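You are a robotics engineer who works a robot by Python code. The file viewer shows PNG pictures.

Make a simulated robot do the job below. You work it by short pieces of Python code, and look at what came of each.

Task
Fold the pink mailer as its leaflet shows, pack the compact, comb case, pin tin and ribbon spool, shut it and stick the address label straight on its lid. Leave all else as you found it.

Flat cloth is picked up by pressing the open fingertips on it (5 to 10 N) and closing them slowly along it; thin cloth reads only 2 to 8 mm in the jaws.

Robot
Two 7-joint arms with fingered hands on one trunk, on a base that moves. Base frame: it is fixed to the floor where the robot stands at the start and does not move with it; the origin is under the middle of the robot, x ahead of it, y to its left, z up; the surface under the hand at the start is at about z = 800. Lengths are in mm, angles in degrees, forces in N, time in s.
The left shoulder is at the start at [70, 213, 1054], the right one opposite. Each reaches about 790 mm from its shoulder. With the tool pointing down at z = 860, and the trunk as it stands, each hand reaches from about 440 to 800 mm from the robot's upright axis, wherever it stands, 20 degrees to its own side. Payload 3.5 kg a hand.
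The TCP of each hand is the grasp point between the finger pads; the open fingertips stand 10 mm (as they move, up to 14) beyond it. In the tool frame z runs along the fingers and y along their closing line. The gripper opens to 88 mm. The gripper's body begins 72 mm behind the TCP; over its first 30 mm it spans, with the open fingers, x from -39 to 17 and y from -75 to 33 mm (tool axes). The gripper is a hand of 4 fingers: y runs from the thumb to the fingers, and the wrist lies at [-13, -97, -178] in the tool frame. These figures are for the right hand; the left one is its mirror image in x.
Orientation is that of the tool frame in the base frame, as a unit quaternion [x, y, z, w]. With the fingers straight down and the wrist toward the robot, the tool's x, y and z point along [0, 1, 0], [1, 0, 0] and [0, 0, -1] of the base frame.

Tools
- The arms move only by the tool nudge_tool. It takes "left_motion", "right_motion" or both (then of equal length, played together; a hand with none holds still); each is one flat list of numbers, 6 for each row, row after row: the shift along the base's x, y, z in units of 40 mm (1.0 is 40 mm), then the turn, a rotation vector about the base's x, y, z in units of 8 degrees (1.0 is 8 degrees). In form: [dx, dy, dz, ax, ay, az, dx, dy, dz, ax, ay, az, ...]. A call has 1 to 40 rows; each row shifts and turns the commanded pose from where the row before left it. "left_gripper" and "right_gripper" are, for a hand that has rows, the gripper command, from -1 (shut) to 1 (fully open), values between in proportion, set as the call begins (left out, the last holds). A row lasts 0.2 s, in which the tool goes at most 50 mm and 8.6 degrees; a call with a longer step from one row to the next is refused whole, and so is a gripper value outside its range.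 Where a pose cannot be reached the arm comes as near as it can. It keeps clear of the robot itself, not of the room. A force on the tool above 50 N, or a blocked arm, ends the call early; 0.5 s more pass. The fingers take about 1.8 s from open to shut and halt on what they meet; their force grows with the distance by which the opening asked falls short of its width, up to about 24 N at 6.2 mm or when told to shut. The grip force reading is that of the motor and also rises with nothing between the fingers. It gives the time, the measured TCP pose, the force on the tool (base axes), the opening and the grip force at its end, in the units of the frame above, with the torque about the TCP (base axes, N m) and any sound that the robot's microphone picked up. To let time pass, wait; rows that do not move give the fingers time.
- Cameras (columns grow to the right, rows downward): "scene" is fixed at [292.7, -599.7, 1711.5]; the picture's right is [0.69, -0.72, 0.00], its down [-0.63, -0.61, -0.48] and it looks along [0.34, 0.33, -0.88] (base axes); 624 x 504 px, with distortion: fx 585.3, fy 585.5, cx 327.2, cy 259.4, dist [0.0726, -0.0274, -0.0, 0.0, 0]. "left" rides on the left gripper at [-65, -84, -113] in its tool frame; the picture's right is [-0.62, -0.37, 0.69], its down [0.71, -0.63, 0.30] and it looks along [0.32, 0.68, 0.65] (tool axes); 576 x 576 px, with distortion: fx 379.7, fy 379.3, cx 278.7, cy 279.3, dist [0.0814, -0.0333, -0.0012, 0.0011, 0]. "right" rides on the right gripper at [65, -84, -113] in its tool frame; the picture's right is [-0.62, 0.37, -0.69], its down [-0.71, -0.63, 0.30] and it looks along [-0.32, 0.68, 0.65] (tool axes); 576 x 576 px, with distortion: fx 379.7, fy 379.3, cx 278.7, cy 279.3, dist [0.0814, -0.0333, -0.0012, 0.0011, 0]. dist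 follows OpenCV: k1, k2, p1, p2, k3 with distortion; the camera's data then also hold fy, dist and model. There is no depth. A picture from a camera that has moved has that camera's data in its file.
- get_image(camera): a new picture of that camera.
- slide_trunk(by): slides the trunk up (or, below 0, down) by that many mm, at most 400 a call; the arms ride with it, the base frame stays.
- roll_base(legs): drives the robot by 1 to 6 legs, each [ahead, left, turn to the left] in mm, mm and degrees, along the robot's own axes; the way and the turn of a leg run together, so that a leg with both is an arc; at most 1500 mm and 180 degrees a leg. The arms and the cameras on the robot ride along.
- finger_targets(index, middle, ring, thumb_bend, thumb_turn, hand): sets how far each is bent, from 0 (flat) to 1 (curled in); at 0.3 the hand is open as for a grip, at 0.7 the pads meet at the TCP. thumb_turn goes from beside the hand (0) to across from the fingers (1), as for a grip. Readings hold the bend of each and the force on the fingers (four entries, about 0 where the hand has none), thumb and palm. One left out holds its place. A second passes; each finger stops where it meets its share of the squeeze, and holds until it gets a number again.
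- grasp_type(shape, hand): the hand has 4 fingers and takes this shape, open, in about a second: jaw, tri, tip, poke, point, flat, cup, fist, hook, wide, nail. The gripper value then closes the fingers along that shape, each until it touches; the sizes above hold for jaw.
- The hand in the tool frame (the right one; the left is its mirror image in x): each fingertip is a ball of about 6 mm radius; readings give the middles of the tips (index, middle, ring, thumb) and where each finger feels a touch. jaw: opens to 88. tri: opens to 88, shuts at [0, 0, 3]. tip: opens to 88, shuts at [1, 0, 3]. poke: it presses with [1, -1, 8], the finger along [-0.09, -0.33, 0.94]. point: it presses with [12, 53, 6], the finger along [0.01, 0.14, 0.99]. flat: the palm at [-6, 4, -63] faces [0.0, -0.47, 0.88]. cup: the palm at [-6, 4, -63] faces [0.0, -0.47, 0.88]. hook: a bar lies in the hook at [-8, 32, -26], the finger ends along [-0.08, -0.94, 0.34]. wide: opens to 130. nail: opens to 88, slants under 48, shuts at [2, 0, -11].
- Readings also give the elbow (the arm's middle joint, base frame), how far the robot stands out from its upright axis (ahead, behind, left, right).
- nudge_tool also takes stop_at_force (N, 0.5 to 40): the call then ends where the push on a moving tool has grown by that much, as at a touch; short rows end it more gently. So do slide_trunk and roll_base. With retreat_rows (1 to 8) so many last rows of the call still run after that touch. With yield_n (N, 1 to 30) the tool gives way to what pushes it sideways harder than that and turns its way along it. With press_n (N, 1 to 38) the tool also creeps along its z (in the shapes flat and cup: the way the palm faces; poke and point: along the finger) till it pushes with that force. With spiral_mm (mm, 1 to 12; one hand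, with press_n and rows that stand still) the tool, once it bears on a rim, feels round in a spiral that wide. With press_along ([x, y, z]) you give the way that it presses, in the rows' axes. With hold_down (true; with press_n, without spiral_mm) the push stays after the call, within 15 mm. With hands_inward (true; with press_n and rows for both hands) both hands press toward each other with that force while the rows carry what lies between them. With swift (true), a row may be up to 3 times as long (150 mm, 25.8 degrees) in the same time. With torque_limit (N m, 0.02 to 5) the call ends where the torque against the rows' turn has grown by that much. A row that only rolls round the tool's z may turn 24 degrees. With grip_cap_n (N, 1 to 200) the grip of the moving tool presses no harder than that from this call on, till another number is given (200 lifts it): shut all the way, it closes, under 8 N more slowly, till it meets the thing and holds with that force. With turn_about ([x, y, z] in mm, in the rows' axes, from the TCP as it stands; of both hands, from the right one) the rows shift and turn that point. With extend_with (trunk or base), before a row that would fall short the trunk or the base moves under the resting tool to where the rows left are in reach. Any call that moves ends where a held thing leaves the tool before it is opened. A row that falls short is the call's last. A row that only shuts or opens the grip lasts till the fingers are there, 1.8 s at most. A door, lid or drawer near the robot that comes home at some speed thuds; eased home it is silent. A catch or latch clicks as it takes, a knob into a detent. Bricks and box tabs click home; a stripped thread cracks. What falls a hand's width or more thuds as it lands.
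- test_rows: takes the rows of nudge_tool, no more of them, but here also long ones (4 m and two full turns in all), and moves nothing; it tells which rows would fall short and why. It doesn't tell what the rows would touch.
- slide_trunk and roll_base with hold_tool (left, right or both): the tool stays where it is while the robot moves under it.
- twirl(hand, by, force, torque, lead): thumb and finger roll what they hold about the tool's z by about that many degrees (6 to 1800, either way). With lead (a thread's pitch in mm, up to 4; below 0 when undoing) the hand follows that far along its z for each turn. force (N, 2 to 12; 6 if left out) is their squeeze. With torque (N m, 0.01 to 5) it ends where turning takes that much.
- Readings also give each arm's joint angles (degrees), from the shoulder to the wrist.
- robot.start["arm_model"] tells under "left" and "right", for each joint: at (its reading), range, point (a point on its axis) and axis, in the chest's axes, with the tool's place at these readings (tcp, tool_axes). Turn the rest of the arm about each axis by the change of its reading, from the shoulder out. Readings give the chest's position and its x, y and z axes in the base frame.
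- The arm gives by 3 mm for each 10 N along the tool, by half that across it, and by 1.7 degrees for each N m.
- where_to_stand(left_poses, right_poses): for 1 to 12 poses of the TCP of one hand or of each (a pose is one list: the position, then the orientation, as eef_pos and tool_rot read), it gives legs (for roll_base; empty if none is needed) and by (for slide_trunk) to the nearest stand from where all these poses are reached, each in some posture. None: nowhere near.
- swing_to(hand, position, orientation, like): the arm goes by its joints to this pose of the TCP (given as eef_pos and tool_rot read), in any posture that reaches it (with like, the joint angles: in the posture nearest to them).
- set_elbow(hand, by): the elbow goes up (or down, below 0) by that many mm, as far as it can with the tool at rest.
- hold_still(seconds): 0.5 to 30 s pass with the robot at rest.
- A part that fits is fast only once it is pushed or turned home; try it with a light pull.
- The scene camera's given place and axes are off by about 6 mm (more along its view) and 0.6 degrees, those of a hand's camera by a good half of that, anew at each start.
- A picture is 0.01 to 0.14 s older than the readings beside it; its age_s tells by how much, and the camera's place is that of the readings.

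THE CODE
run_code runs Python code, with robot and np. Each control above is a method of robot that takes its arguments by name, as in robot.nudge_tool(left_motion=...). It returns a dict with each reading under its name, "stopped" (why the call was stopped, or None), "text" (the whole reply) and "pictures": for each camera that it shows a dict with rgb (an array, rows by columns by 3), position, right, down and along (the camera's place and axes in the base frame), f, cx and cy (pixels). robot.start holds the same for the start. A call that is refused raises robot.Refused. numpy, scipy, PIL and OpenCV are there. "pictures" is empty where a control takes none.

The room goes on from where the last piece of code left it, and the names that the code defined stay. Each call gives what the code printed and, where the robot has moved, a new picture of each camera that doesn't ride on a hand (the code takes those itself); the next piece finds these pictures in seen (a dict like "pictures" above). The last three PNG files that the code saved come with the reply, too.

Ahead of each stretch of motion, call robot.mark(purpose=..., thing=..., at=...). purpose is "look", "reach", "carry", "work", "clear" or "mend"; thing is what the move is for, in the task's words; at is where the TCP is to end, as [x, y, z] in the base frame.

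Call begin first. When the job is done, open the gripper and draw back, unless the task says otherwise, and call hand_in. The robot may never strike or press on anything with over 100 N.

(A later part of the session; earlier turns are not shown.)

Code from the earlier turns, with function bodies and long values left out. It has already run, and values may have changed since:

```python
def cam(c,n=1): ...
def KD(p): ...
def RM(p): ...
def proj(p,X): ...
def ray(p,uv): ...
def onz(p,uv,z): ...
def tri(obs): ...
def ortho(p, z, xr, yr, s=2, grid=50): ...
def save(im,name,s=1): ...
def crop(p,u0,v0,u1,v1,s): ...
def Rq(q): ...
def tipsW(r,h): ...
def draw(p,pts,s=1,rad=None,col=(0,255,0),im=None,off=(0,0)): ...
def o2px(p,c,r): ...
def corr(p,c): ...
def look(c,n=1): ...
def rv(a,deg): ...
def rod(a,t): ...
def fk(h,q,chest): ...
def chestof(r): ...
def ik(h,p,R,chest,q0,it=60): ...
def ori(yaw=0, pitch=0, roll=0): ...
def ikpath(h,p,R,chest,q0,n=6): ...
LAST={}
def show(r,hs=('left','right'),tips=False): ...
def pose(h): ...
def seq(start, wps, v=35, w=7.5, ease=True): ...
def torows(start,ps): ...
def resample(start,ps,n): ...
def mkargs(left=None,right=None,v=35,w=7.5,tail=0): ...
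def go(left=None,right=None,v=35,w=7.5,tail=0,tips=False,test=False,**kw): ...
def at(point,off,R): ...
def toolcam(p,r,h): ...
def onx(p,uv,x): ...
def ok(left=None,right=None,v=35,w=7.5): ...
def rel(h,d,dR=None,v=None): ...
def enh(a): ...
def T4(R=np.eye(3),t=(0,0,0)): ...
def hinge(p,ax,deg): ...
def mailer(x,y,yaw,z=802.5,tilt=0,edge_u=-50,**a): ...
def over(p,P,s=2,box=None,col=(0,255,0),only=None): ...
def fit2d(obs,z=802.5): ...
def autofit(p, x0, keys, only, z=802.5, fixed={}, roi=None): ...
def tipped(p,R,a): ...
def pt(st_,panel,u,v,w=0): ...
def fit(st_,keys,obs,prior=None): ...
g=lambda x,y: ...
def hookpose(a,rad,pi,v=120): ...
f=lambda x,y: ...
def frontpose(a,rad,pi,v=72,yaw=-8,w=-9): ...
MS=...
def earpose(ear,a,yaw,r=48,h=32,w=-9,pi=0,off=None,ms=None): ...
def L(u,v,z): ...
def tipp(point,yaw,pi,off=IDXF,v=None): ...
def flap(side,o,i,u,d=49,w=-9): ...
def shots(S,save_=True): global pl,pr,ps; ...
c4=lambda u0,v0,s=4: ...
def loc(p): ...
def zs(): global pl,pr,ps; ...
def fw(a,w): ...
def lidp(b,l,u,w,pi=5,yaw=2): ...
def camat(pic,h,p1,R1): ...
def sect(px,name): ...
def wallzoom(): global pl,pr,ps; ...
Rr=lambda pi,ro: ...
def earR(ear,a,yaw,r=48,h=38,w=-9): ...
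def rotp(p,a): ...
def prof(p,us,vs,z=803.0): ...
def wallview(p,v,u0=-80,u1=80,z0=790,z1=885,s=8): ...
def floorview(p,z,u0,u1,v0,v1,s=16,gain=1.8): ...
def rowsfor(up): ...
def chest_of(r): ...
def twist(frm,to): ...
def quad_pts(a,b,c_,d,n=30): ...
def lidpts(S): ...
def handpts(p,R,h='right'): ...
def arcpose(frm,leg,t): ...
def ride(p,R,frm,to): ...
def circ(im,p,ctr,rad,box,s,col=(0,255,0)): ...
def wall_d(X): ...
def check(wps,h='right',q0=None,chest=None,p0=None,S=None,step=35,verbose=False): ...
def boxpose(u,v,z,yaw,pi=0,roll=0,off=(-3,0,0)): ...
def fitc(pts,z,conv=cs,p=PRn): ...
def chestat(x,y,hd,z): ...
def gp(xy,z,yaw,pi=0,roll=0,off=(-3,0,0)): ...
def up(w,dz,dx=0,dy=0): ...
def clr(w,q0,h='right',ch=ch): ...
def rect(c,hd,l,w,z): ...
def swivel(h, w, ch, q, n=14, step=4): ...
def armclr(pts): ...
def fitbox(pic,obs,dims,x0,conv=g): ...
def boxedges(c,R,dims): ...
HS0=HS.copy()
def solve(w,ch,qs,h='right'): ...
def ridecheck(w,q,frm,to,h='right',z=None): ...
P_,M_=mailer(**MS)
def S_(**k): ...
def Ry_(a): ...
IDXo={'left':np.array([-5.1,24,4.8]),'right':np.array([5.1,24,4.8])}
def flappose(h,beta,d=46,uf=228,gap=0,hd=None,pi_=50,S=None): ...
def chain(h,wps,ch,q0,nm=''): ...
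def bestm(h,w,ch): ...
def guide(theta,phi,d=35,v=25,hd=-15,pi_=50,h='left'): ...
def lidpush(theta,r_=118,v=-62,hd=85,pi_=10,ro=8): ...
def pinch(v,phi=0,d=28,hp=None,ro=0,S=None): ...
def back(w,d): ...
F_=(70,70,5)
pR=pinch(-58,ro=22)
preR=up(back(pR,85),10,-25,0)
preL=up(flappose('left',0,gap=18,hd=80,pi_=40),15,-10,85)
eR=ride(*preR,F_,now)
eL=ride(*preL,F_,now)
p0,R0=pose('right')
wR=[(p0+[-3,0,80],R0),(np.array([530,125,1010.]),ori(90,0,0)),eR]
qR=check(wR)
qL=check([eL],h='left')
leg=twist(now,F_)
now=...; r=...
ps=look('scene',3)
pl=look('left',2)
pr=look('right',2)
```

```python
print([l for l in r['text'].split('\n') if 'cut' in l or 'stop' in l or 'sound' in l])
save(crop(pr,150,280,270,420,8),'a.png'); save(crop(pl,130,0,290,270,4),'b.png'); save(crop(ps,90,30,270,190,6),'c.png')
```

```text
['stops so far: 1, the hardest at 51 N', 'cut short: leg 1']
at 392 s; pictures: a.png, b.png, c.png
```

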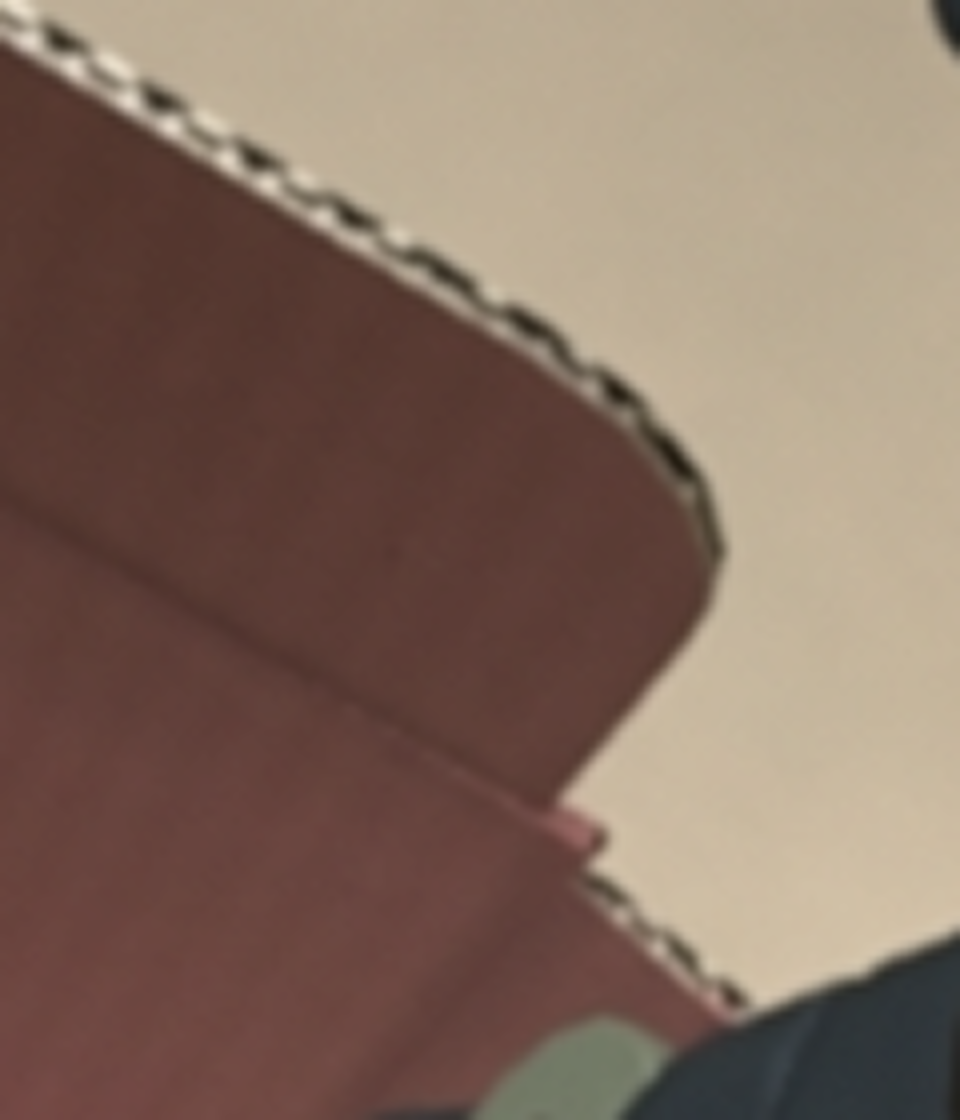

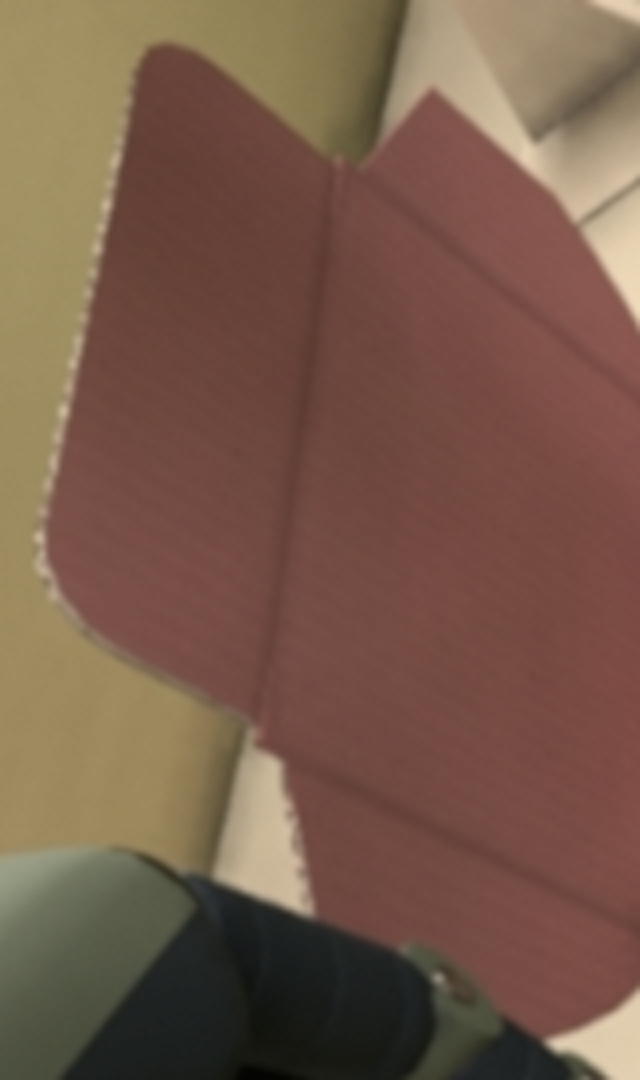

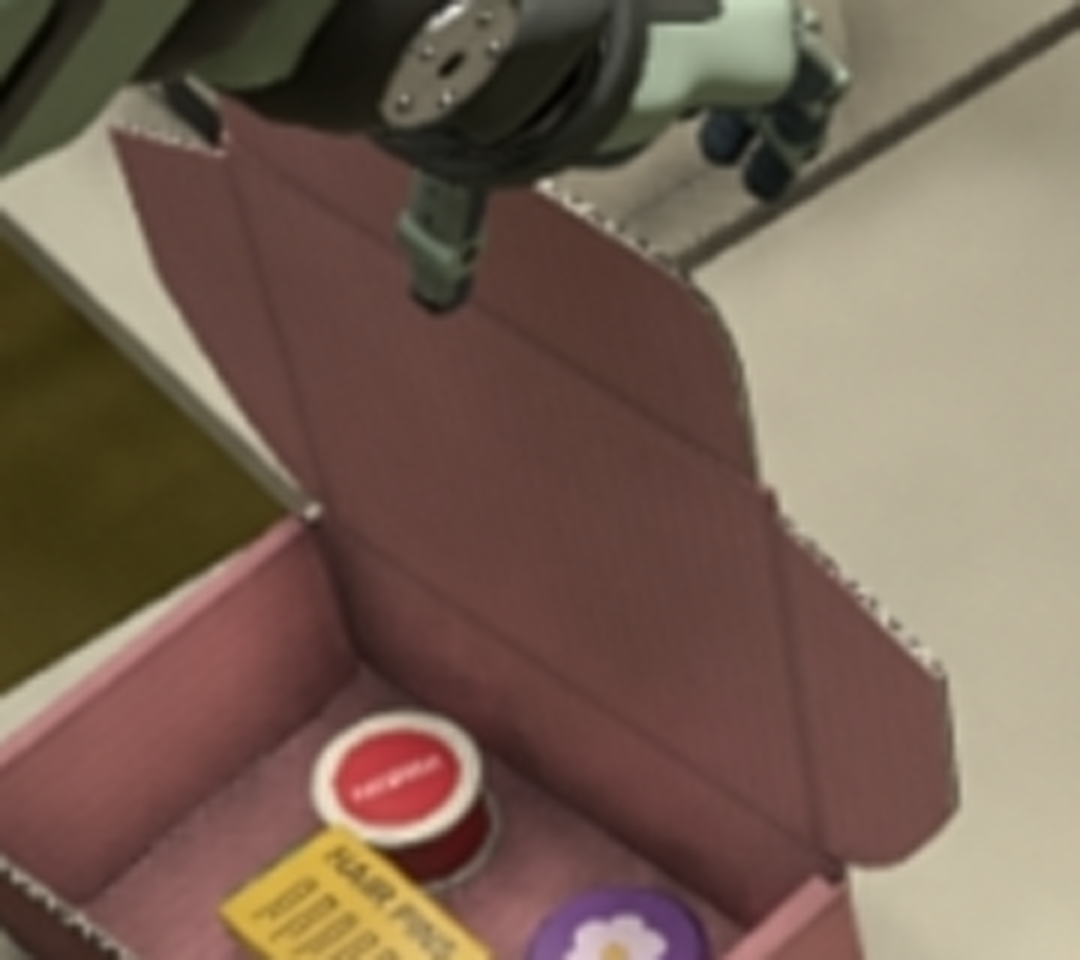

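```python
cr,cl,cs_=c4(150,280,8),c4(130,0,4),c4(90,30,6)
for nm,o,mp in (('lidTR',[(pr,[cr(592,835)]),(pl,[cl(343,158)]),(ps,[cs_(768,490)])],('lid',285,-104)),('lidTL',[(pl,[cl(258,742)]),(ps,[cs_(222,135)])],('lid',285,104)),('dR',[(pl,[cl(433,89)]),(ps,[cs_(943,672)])],('dR',258,-163)),('dL',[(pl,[g(424,488)]),(ps,[cs_(113,130)])],('dL',258,163)),('hingeR',[(pl,[g(597,210)]),(ps,[cs_(822,870)])],('lid',142,-104))):
    X,e=tri(o); print(nm,loc(X),np.round(e,1),'model',loc(pt(MS,*mp)))
```

```text
lidTR [[  90.8 -101.9  210.3]] [1.9 2.8 1.3] model [[  87.2 -104.   210.6]]
lidTL [[ 88.6 106.2 210.1]] [0.9 0.9] model [[ 87.2 104.  210.6]]
dR [[  88.6 -160.3  182.2]] [2.1 2.1] model [[  85.6 -163.   183.6]]
dL [[ 86.2 161.9 182.2]] [0.5 0.5] model [[ 85.6 163.  183.6]]
hingeR [[  76.3 -105.9   68.8]] [1.5 1.5] model [[  78.7 -104.    67.8]]
at 392 s; pictures: none, as the robot has not moved
```

```python
MS['b']=87; MS['lid']=-1.8; P_,M_=mailer(**MS)
def flappose(h,beta,d=46,uf=228,gap=0,hd=None,pi_=40,S=None):
    sg=1 if h=='left' else -1; k='dL' if sg>0 else 'dR'; s=dict(S or MS); s[k]=beta
    hd=np.interp(beta,[0,80,125],[82,78,43]) if hd is None else hd
    R=ori(s['yaw']-sg*hd,pi_); return (at(pt(s,k,uf,sg*(104+d),-(7.5+gap)),IDXo[h],R),R)
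pR=pinch(-58,ro=22)
wR=[back(pR,62),back(pR,20)+(20,),pR+(15,)]
f0=flappose('left',0,gap=9)
wL=[(np.array([555,335,1000.]),ori(-66,25)),up(f0,6,-8,52),f0]
check(wR); check(wL,h='left'); print(ok(left=wL,right=wR))
print(loc(pR[0]),loc(f0[0]))
```

```text
0 [ 653.   -4. 1101.] stand hand/arm [287. 337.] lid hand/arm [ 41. 182.] wall 335.0 ikerr 0 q [136.  22.  26.  98.  13. -10.  -3.] elbow [ 369. -216. 1433.]
1 [ 648.   12. 1062.] stand hand/arm [289. 329.] lid hand/arm [ 29. 145.] wall 338.0 ikerr 0 q [131.  20.  27.  99.  12.  -4.  -2.] elbow [ 386. -205. 1416.]
2 [ 646.   19. 1044.] stand hand/arm [294. 327.] lid hand/arm [ 14. 128.] wall 343.0 ikerr 0 q [128.  19.  27.  99.  11.  -1.  -2.] elbow [ 394. -199. 1406.]
0 [ 555.  335. 1000.] stand hand/arm [611. 797.] lid hand/arm [ 70. 264.] wall 454.0 ikerr 0 q [ 110.   59.   34.   92.  -10.  -39. -101.] elbow [ 263.  545. 1286.]
1 [629. 302. 949.] stand hand/arm [563. 757.] lid hand/arm [ 20. 209.] wall 387.0 ikerr 0 q [ 68.  35.  71.  38. -29. -72. -91.] elbow [ 340.  456. 1145.]
2 [637. 250. 943.] stand hand/arm [510. 704.] lid hand/arm [  3. 156.] wall 377.0 ikerr 0 q [ 70.  32.  67.  43. -30. -64. -91.] elbow [ 350.  442. 1148.]
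True
[[ 92.1 -59.1 241.1]] [[103.3 172.  140.5]]
at 392 s; pictures: scene
```

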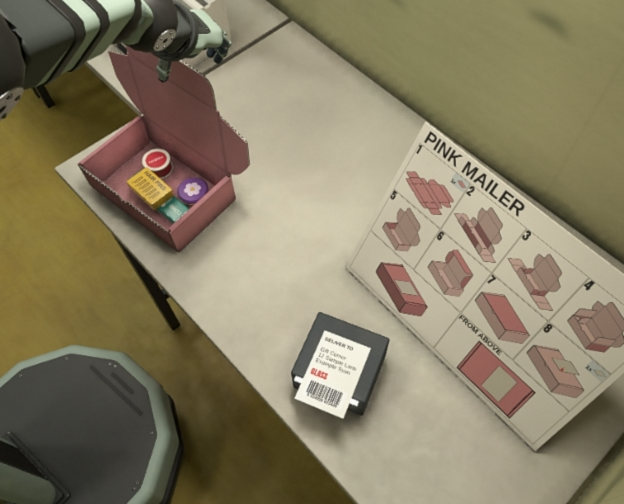

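```python
wL=[(np.array([560,340,1000.]),ori(-66,25)),up(f0,6,-2,58),f0+(20,)]
r=go(left=wL,right=wR,v=40,w=8.3,right_gripper=-0.33,tips=True)
if r['stopped'] is None and max(r['right_finger forces'])<1:
    r=robot.nudge_tool(right_motion=[0]*6,right_gripper=-1,grip_cap_n=14); show(r,('right',),tips=True)
print(loc(tipsW(r,'right')),loc(tipsW(r,'left')))
ps=look('scene',2); pl=look('left',2); pr=look('right',2)
save(over(ps,P_,4,(30,0,330,280)),'a.png',1); save(over(pl,P_,2),'b.png',1); save(over(pr,P_,2),'c.png',1)
```

```text
t 394.9 stopped: None
left [638.6 251.3 941.8] yaw/pitch/roll [-77.   40.1  -0.1] F [0.7, 0.3, -0.2] M [0.0, 0.0, 0.0] w 35.6 ff [0.0, 0.0, 0.0, 0.0, 0.0, 0.0] q [ 70.  34.  69.  46. -23. -63. -97.]
   bend [0.54, 0.54, 0.54, 0.53, 1.0] tips [[-5.4, 24.0, 3.8], [8.4, 22.9, 3.4], [22.8, 24.5, 0.2], [0.5, -24.8, 1.9]] 
   W [[638.1, 229.8, 954.4], [651.3, 234.0, 953.9], [665.1, 238.1, 957.4], [635.1, 268.7, 924.4]]
right [ 646.3   20.2 1044.5] yaw/pitch/roll [ 3.  -5.1 21.8] F [0.9, 0.0, 0.2] M [0.01, 0.03, -0.01] w 28.0 ff [0.1, 0.0, 0.0, 0.0, 0.0, 0.0] q [129.  19.  27. 100.  11.  -0.  -2.]
   bend [0.57, 0.57, 0.56, 0.58, 1.0] tips [[5.3, 19.2, 3.3], [-9.6, 20.1, 3.6], [-24.0, 21.6, 0.7], [-0.5, -21.2, 3.1]] 
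   W [[664.8, 27.9, 1041.8], [666.3, 14.3, 1035.9], [668.8, 0.0, 1033.2], [624.9, 19.1, 1043.2]]
   left joints allow a turn about the tool's z of : [20.0, -190.0]
   right joints allow a turn about the tool's z of : [120.0, -100.0]
   stops so far : 1, the hardest at 51 N
t 396.4 stopped: None
right [ 646.3   20.2 1044.6] yaw/pitch/roll [ 3.1 -5.1 21.8] F [0.3, 0.9, -0.5] M [-0.04, 0.0, 0.0] w 0.0 ff [6.3, 1.2, 2.4, 0.0, 9.3, 0.0] q [129.  19.  27. 100.  11.  -0.  -2.]
   bend [0.7, 0.71, 0.71, 0.7, 1.0] tips [[5.2, 1.9, 3.2], [-8.8, 2.1, 3.5], [-23.8, 2.8, 1.1], [-0.5, -9.5, 3.1]] 
   W [[647.6, 26.4, 1043.4], [648.4, 13.5, 1037.9], [650.1, -1.2, 1034.5], [636.6, 20.0, 1042.3]]
   left_mean force : [-0.15, -0.07, -0.12]
   right_mean force : [0.06, -0.24, 0.25]
   right_touch : [[5.4, -1.7, 3.3], [-9.1, -1.5, 3.3], [-23.8, -1.1, 1.5], [-0.5, -4.6, 3.0]]
   right joints allow a turn about the tool's z of : [120.0, -100.0]
   stops so far : 1, the hardest at 51 N
[[ 94.4 -52.1 240.9]
 [ 94.1 -65.  235.4]
 [ 94.5 -79.8 232. ]
 [ 82.9 -57.4 239.8]] [[102.7 151.7 151.8]
 [116.2 154.7 151.3]
 [130.3 157.5 154.8]
 [103.1 190.6 121.8]]
at 396 s; pictures: scene, a.png, b.png, c.png
```

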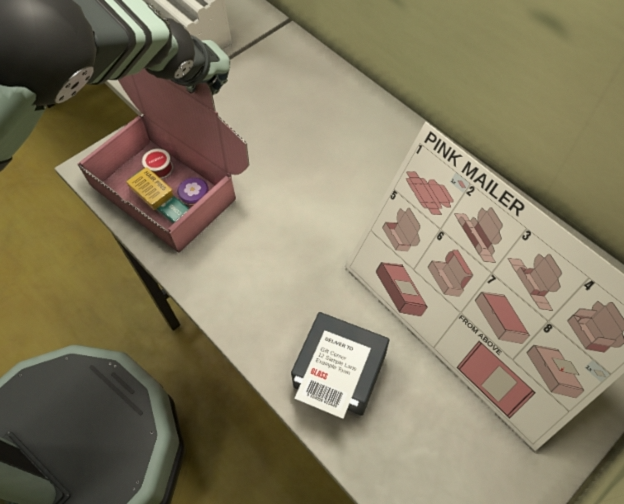

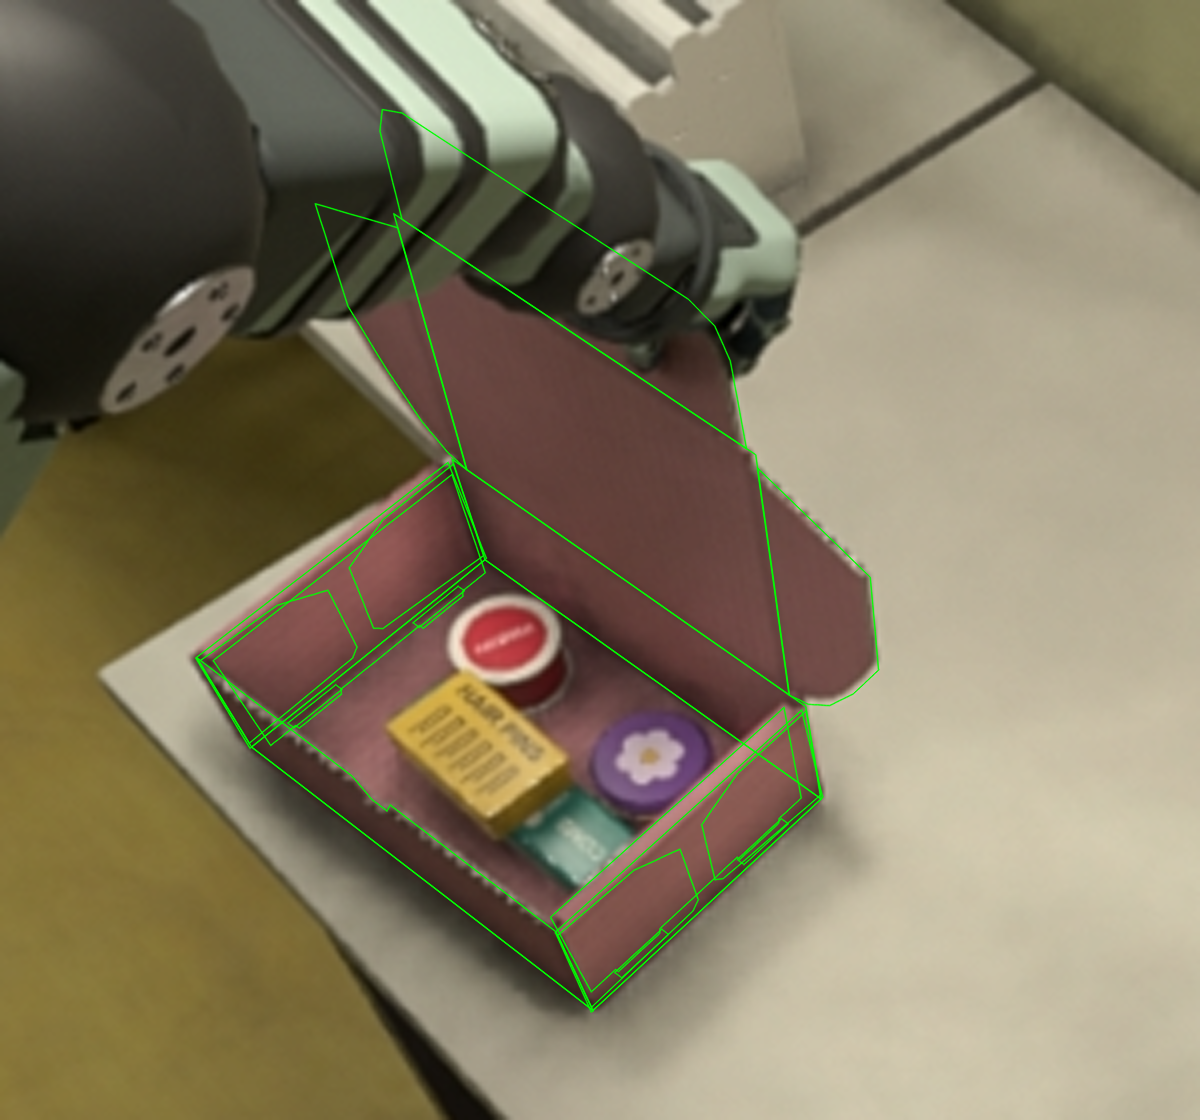

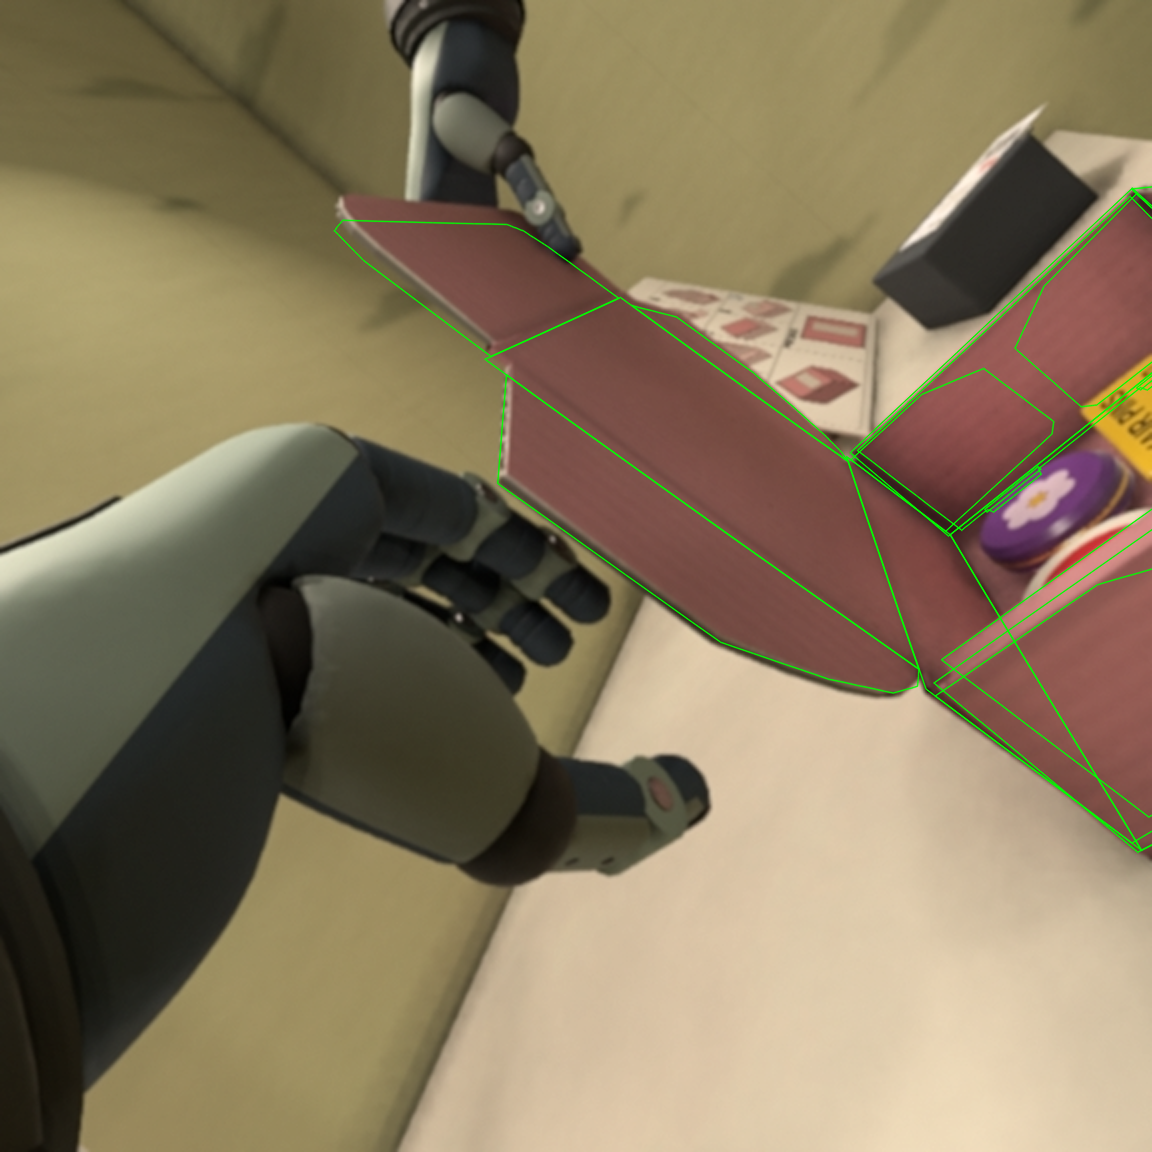

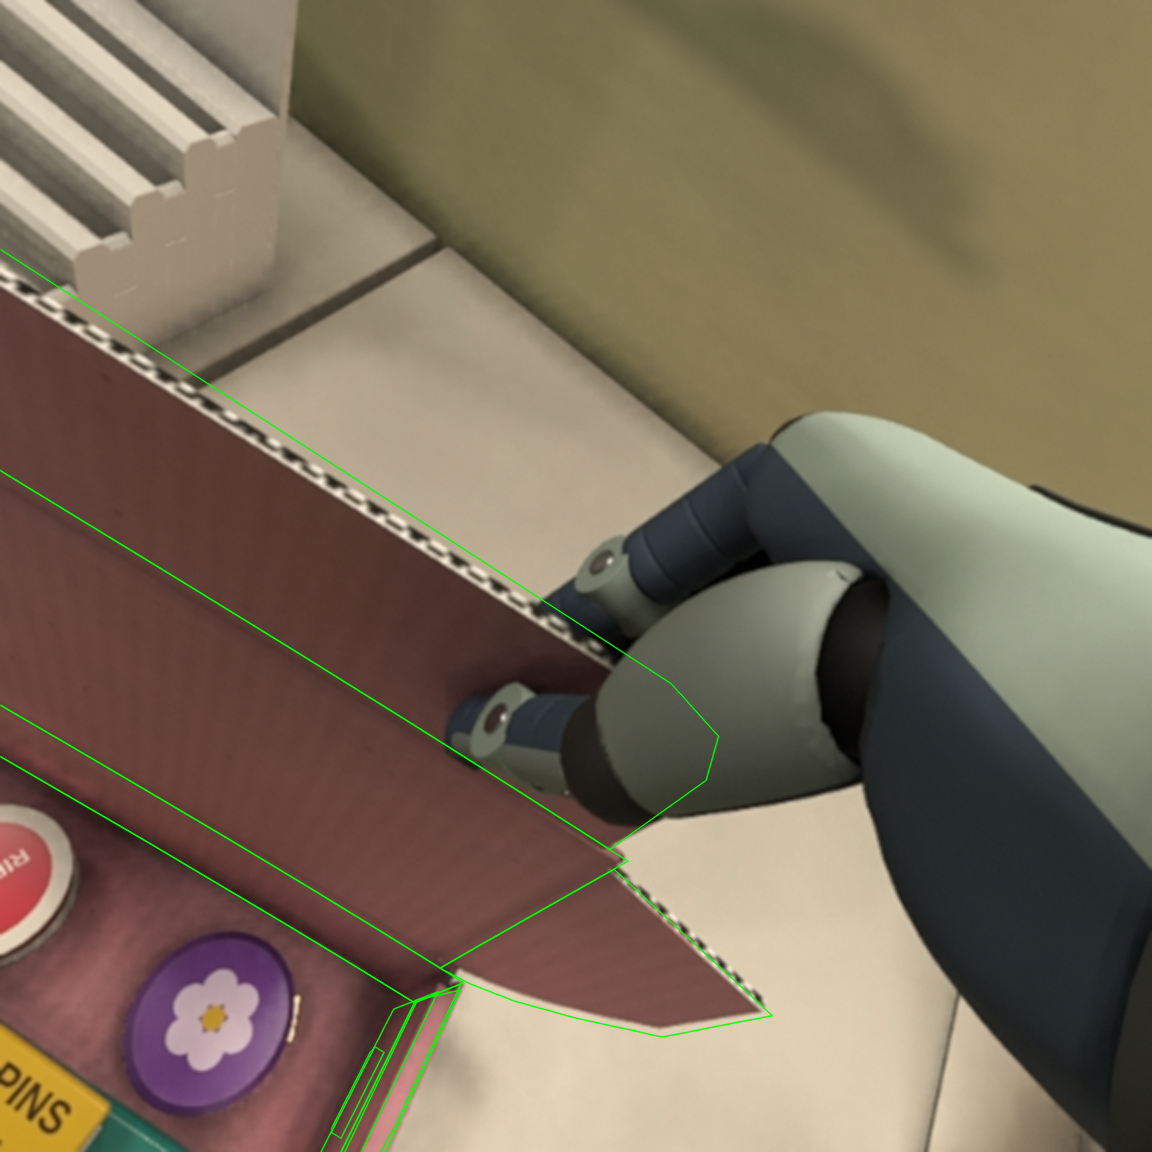

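```python
robot.mark(purpose='work',thing='left dust flap',at=flappose('left',120)[0].round().tolist())
wL=[flappose('left',b)+(12,) for b in (0,14,28,42,56,70)]
r=go(left=wL,right=[pose('right')],v=12,grip_cap_n=22,tips=True)
print(loc(tipsW(r,'right')),loc(tipsW(r,'left')),r.get('left_touch'))
def sh3(S,box=(30,0,330,280),n=2):
    global ps,pl,pr
    P=mailer(**S)[0]; ps=look('scene',n); pl=look('left',n); pr=look('right',n)
    save(over(ps,P,4,box),'a.png',1); save(over(pl,P,2),'b.png',1); save(over(pr,P,2),'c.png',1)
sh3(S_(dL=70))
```

```text
t 398.1 stopped: None
left [579.1 222.3 948.4] yaw/pitch/roll [-73.5  39.8   0.3] F [1.9, 1.4, -0.3] M [-0.01, 0.03, 0.02] w 36.1 ff [1.5, 0.1, 0.0, 0.0, 0.1, 0.1] q [  78.   46.   59.   79.  -22.  -42. -104.]
   bend [0.55, 0.54, 0.54, 0.53, 1.0] tips [[-4.5, 22.6, 2.8], [8.4, 22.9, 3.4], [22.8, 24.5, 0.2], [0.5, -24.8, 1.9]] 
   W [[580.2, 202.6, 960.7], [592.7, 205.7, 960.5], [606.3, 210.6, 964.0], [574.6, 239.6, 931.1]]
right [ 646.5   18.1 1045.1] yaw/pitch/roll [ 3.4 -5.1 21.7] F [-0.5, -1.2, -0.5] M [-0.04, -0.03, 0.21] w 0.0 ff [7.6, 5.3, 8.8, 0.1, 22.7, 0.0] q [129.  19.  27. 100.  11.  -1.  -2.]
   bend [0.71, 0.71, 0.69, 0.7, 1.0] tips [[5.5, 1.6, 3.2], [-9.1, 3.9, 3.8], [-23.3, 4.8, 1.7], [-1.4, -8.8, 2.7]] 
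   W [[647.4, 24.5, 1044.0], [650.4, 11.4, 1037.9], [652.4, -2.5, 1034.5], [637.5, 17.0, 1042.8]]
   left_touch : [[-14.2, 35.3, -29.2], None, None, None]
   right_touch : [[3.7, -2.1, 1.6], [-9.2, 0.8, 3.5], [-24.1, 1.7, 1.4], [-0.3, -5.8, 2.7]]
   left joints allow a turn about the tool's z of : [140.0, -320.0]
   right joints allow a turn about the tool's z of : [120.0, -100.0]
   stops so far : 1, the hardest at 51 N
[[ 94.1 -53.9 241.5]
 [ 96.  -67.2 235.4]
 [ 96.6 -81.2 232. ]
 [ 83.6 -60.5 240.3]] [[ 42.6 129.4 158.2]
 [ 55.4 131.4 158. ]
 [ 69.3 135.1 161.5]
 [ 40.3 166.7 128.6]] [[-14.2, 35.3, -29.2], None, None, None]
at 398 s; pictures: scene, a.png, b.png, c.png
```

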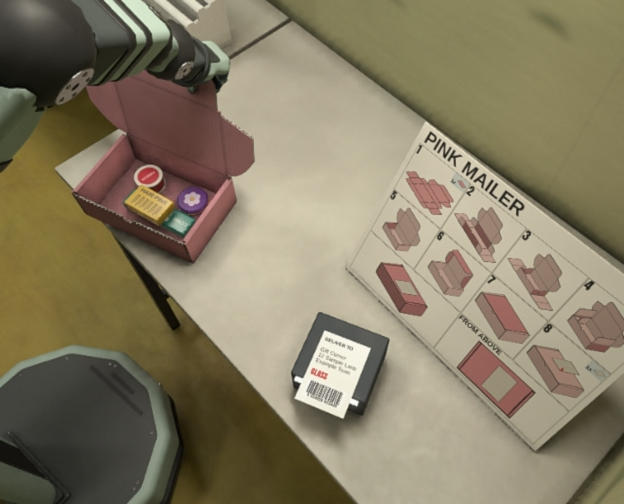

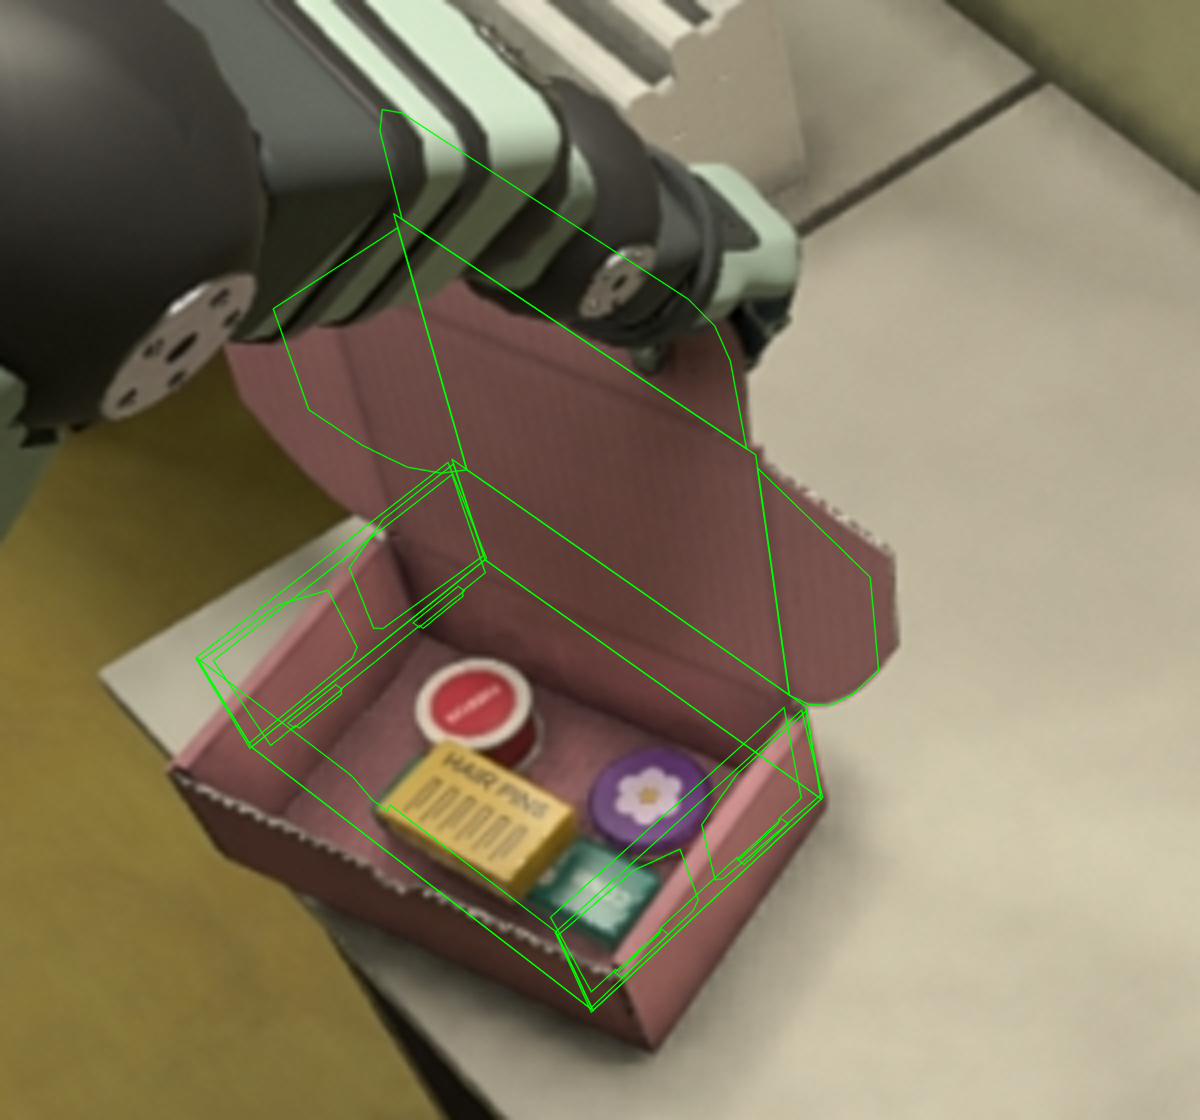

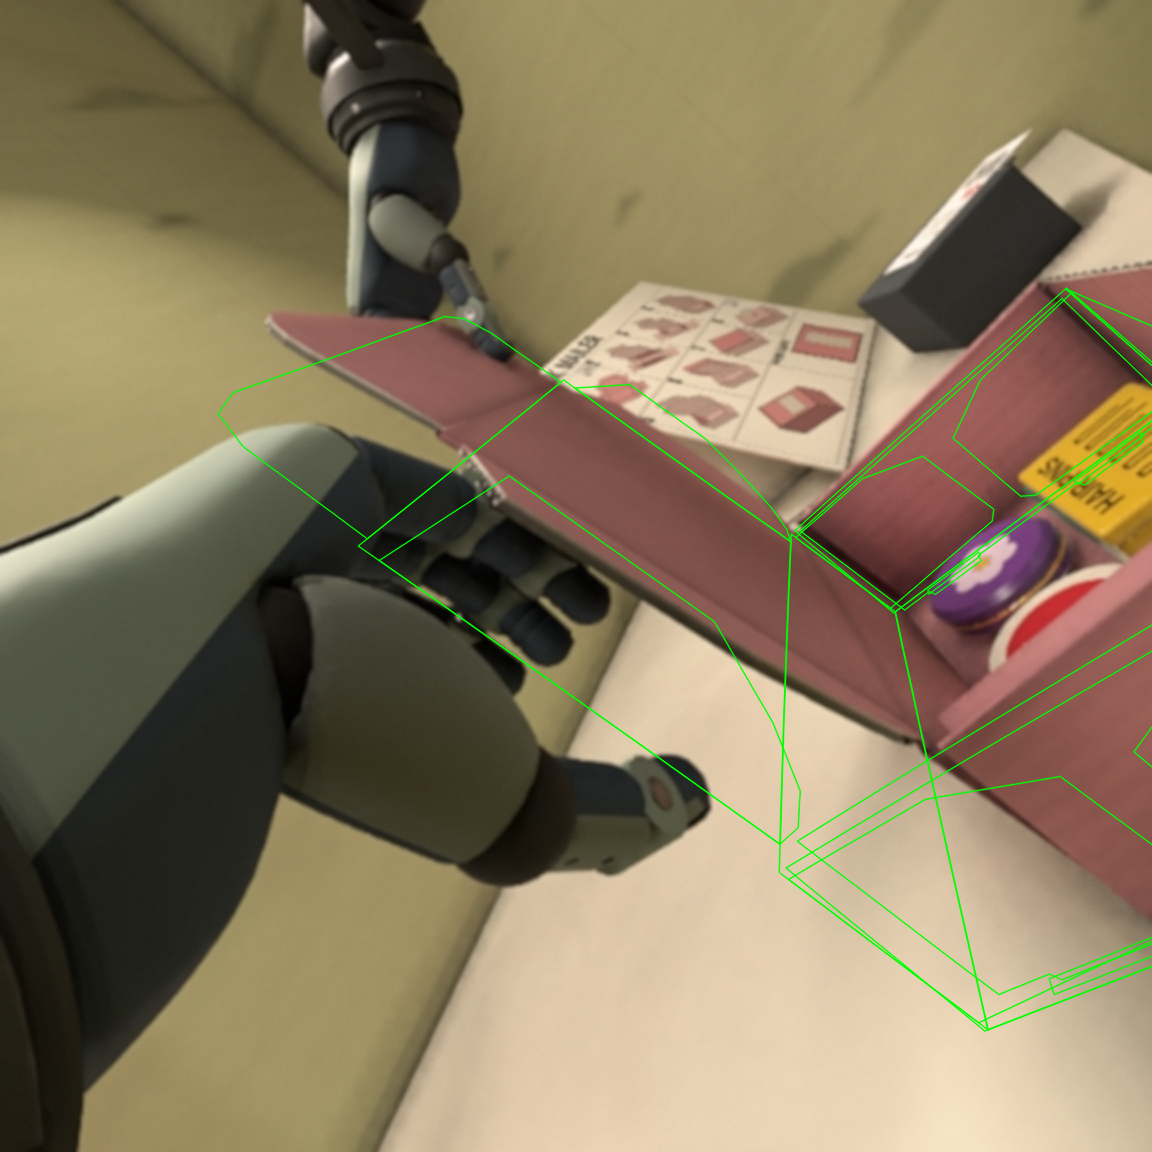

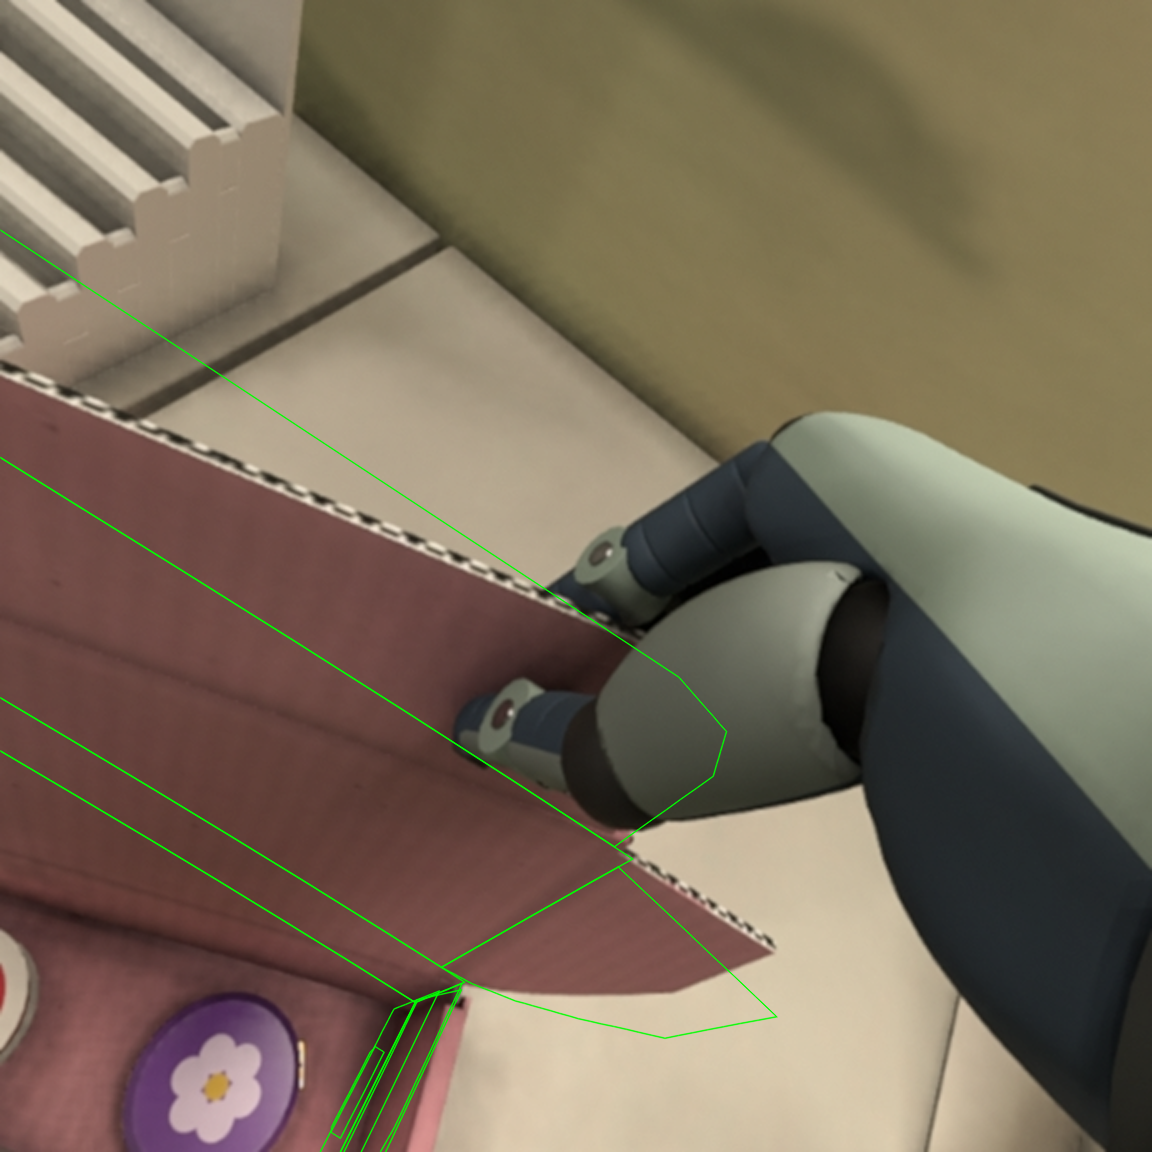

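```python
pl=look('left',4); ps=look('scene',4)
save(crop(pl,400,320,520,420,10),'a.png'); save(crop(ps,50,70,270,280,5),'b.png'); save(crop(pr,190,460,270,540,12),'c.png')
PLb,PSb,PRb=pl,ps,pr
```

```text
at 398 s; pictures: a.png, b.png, c.png
```

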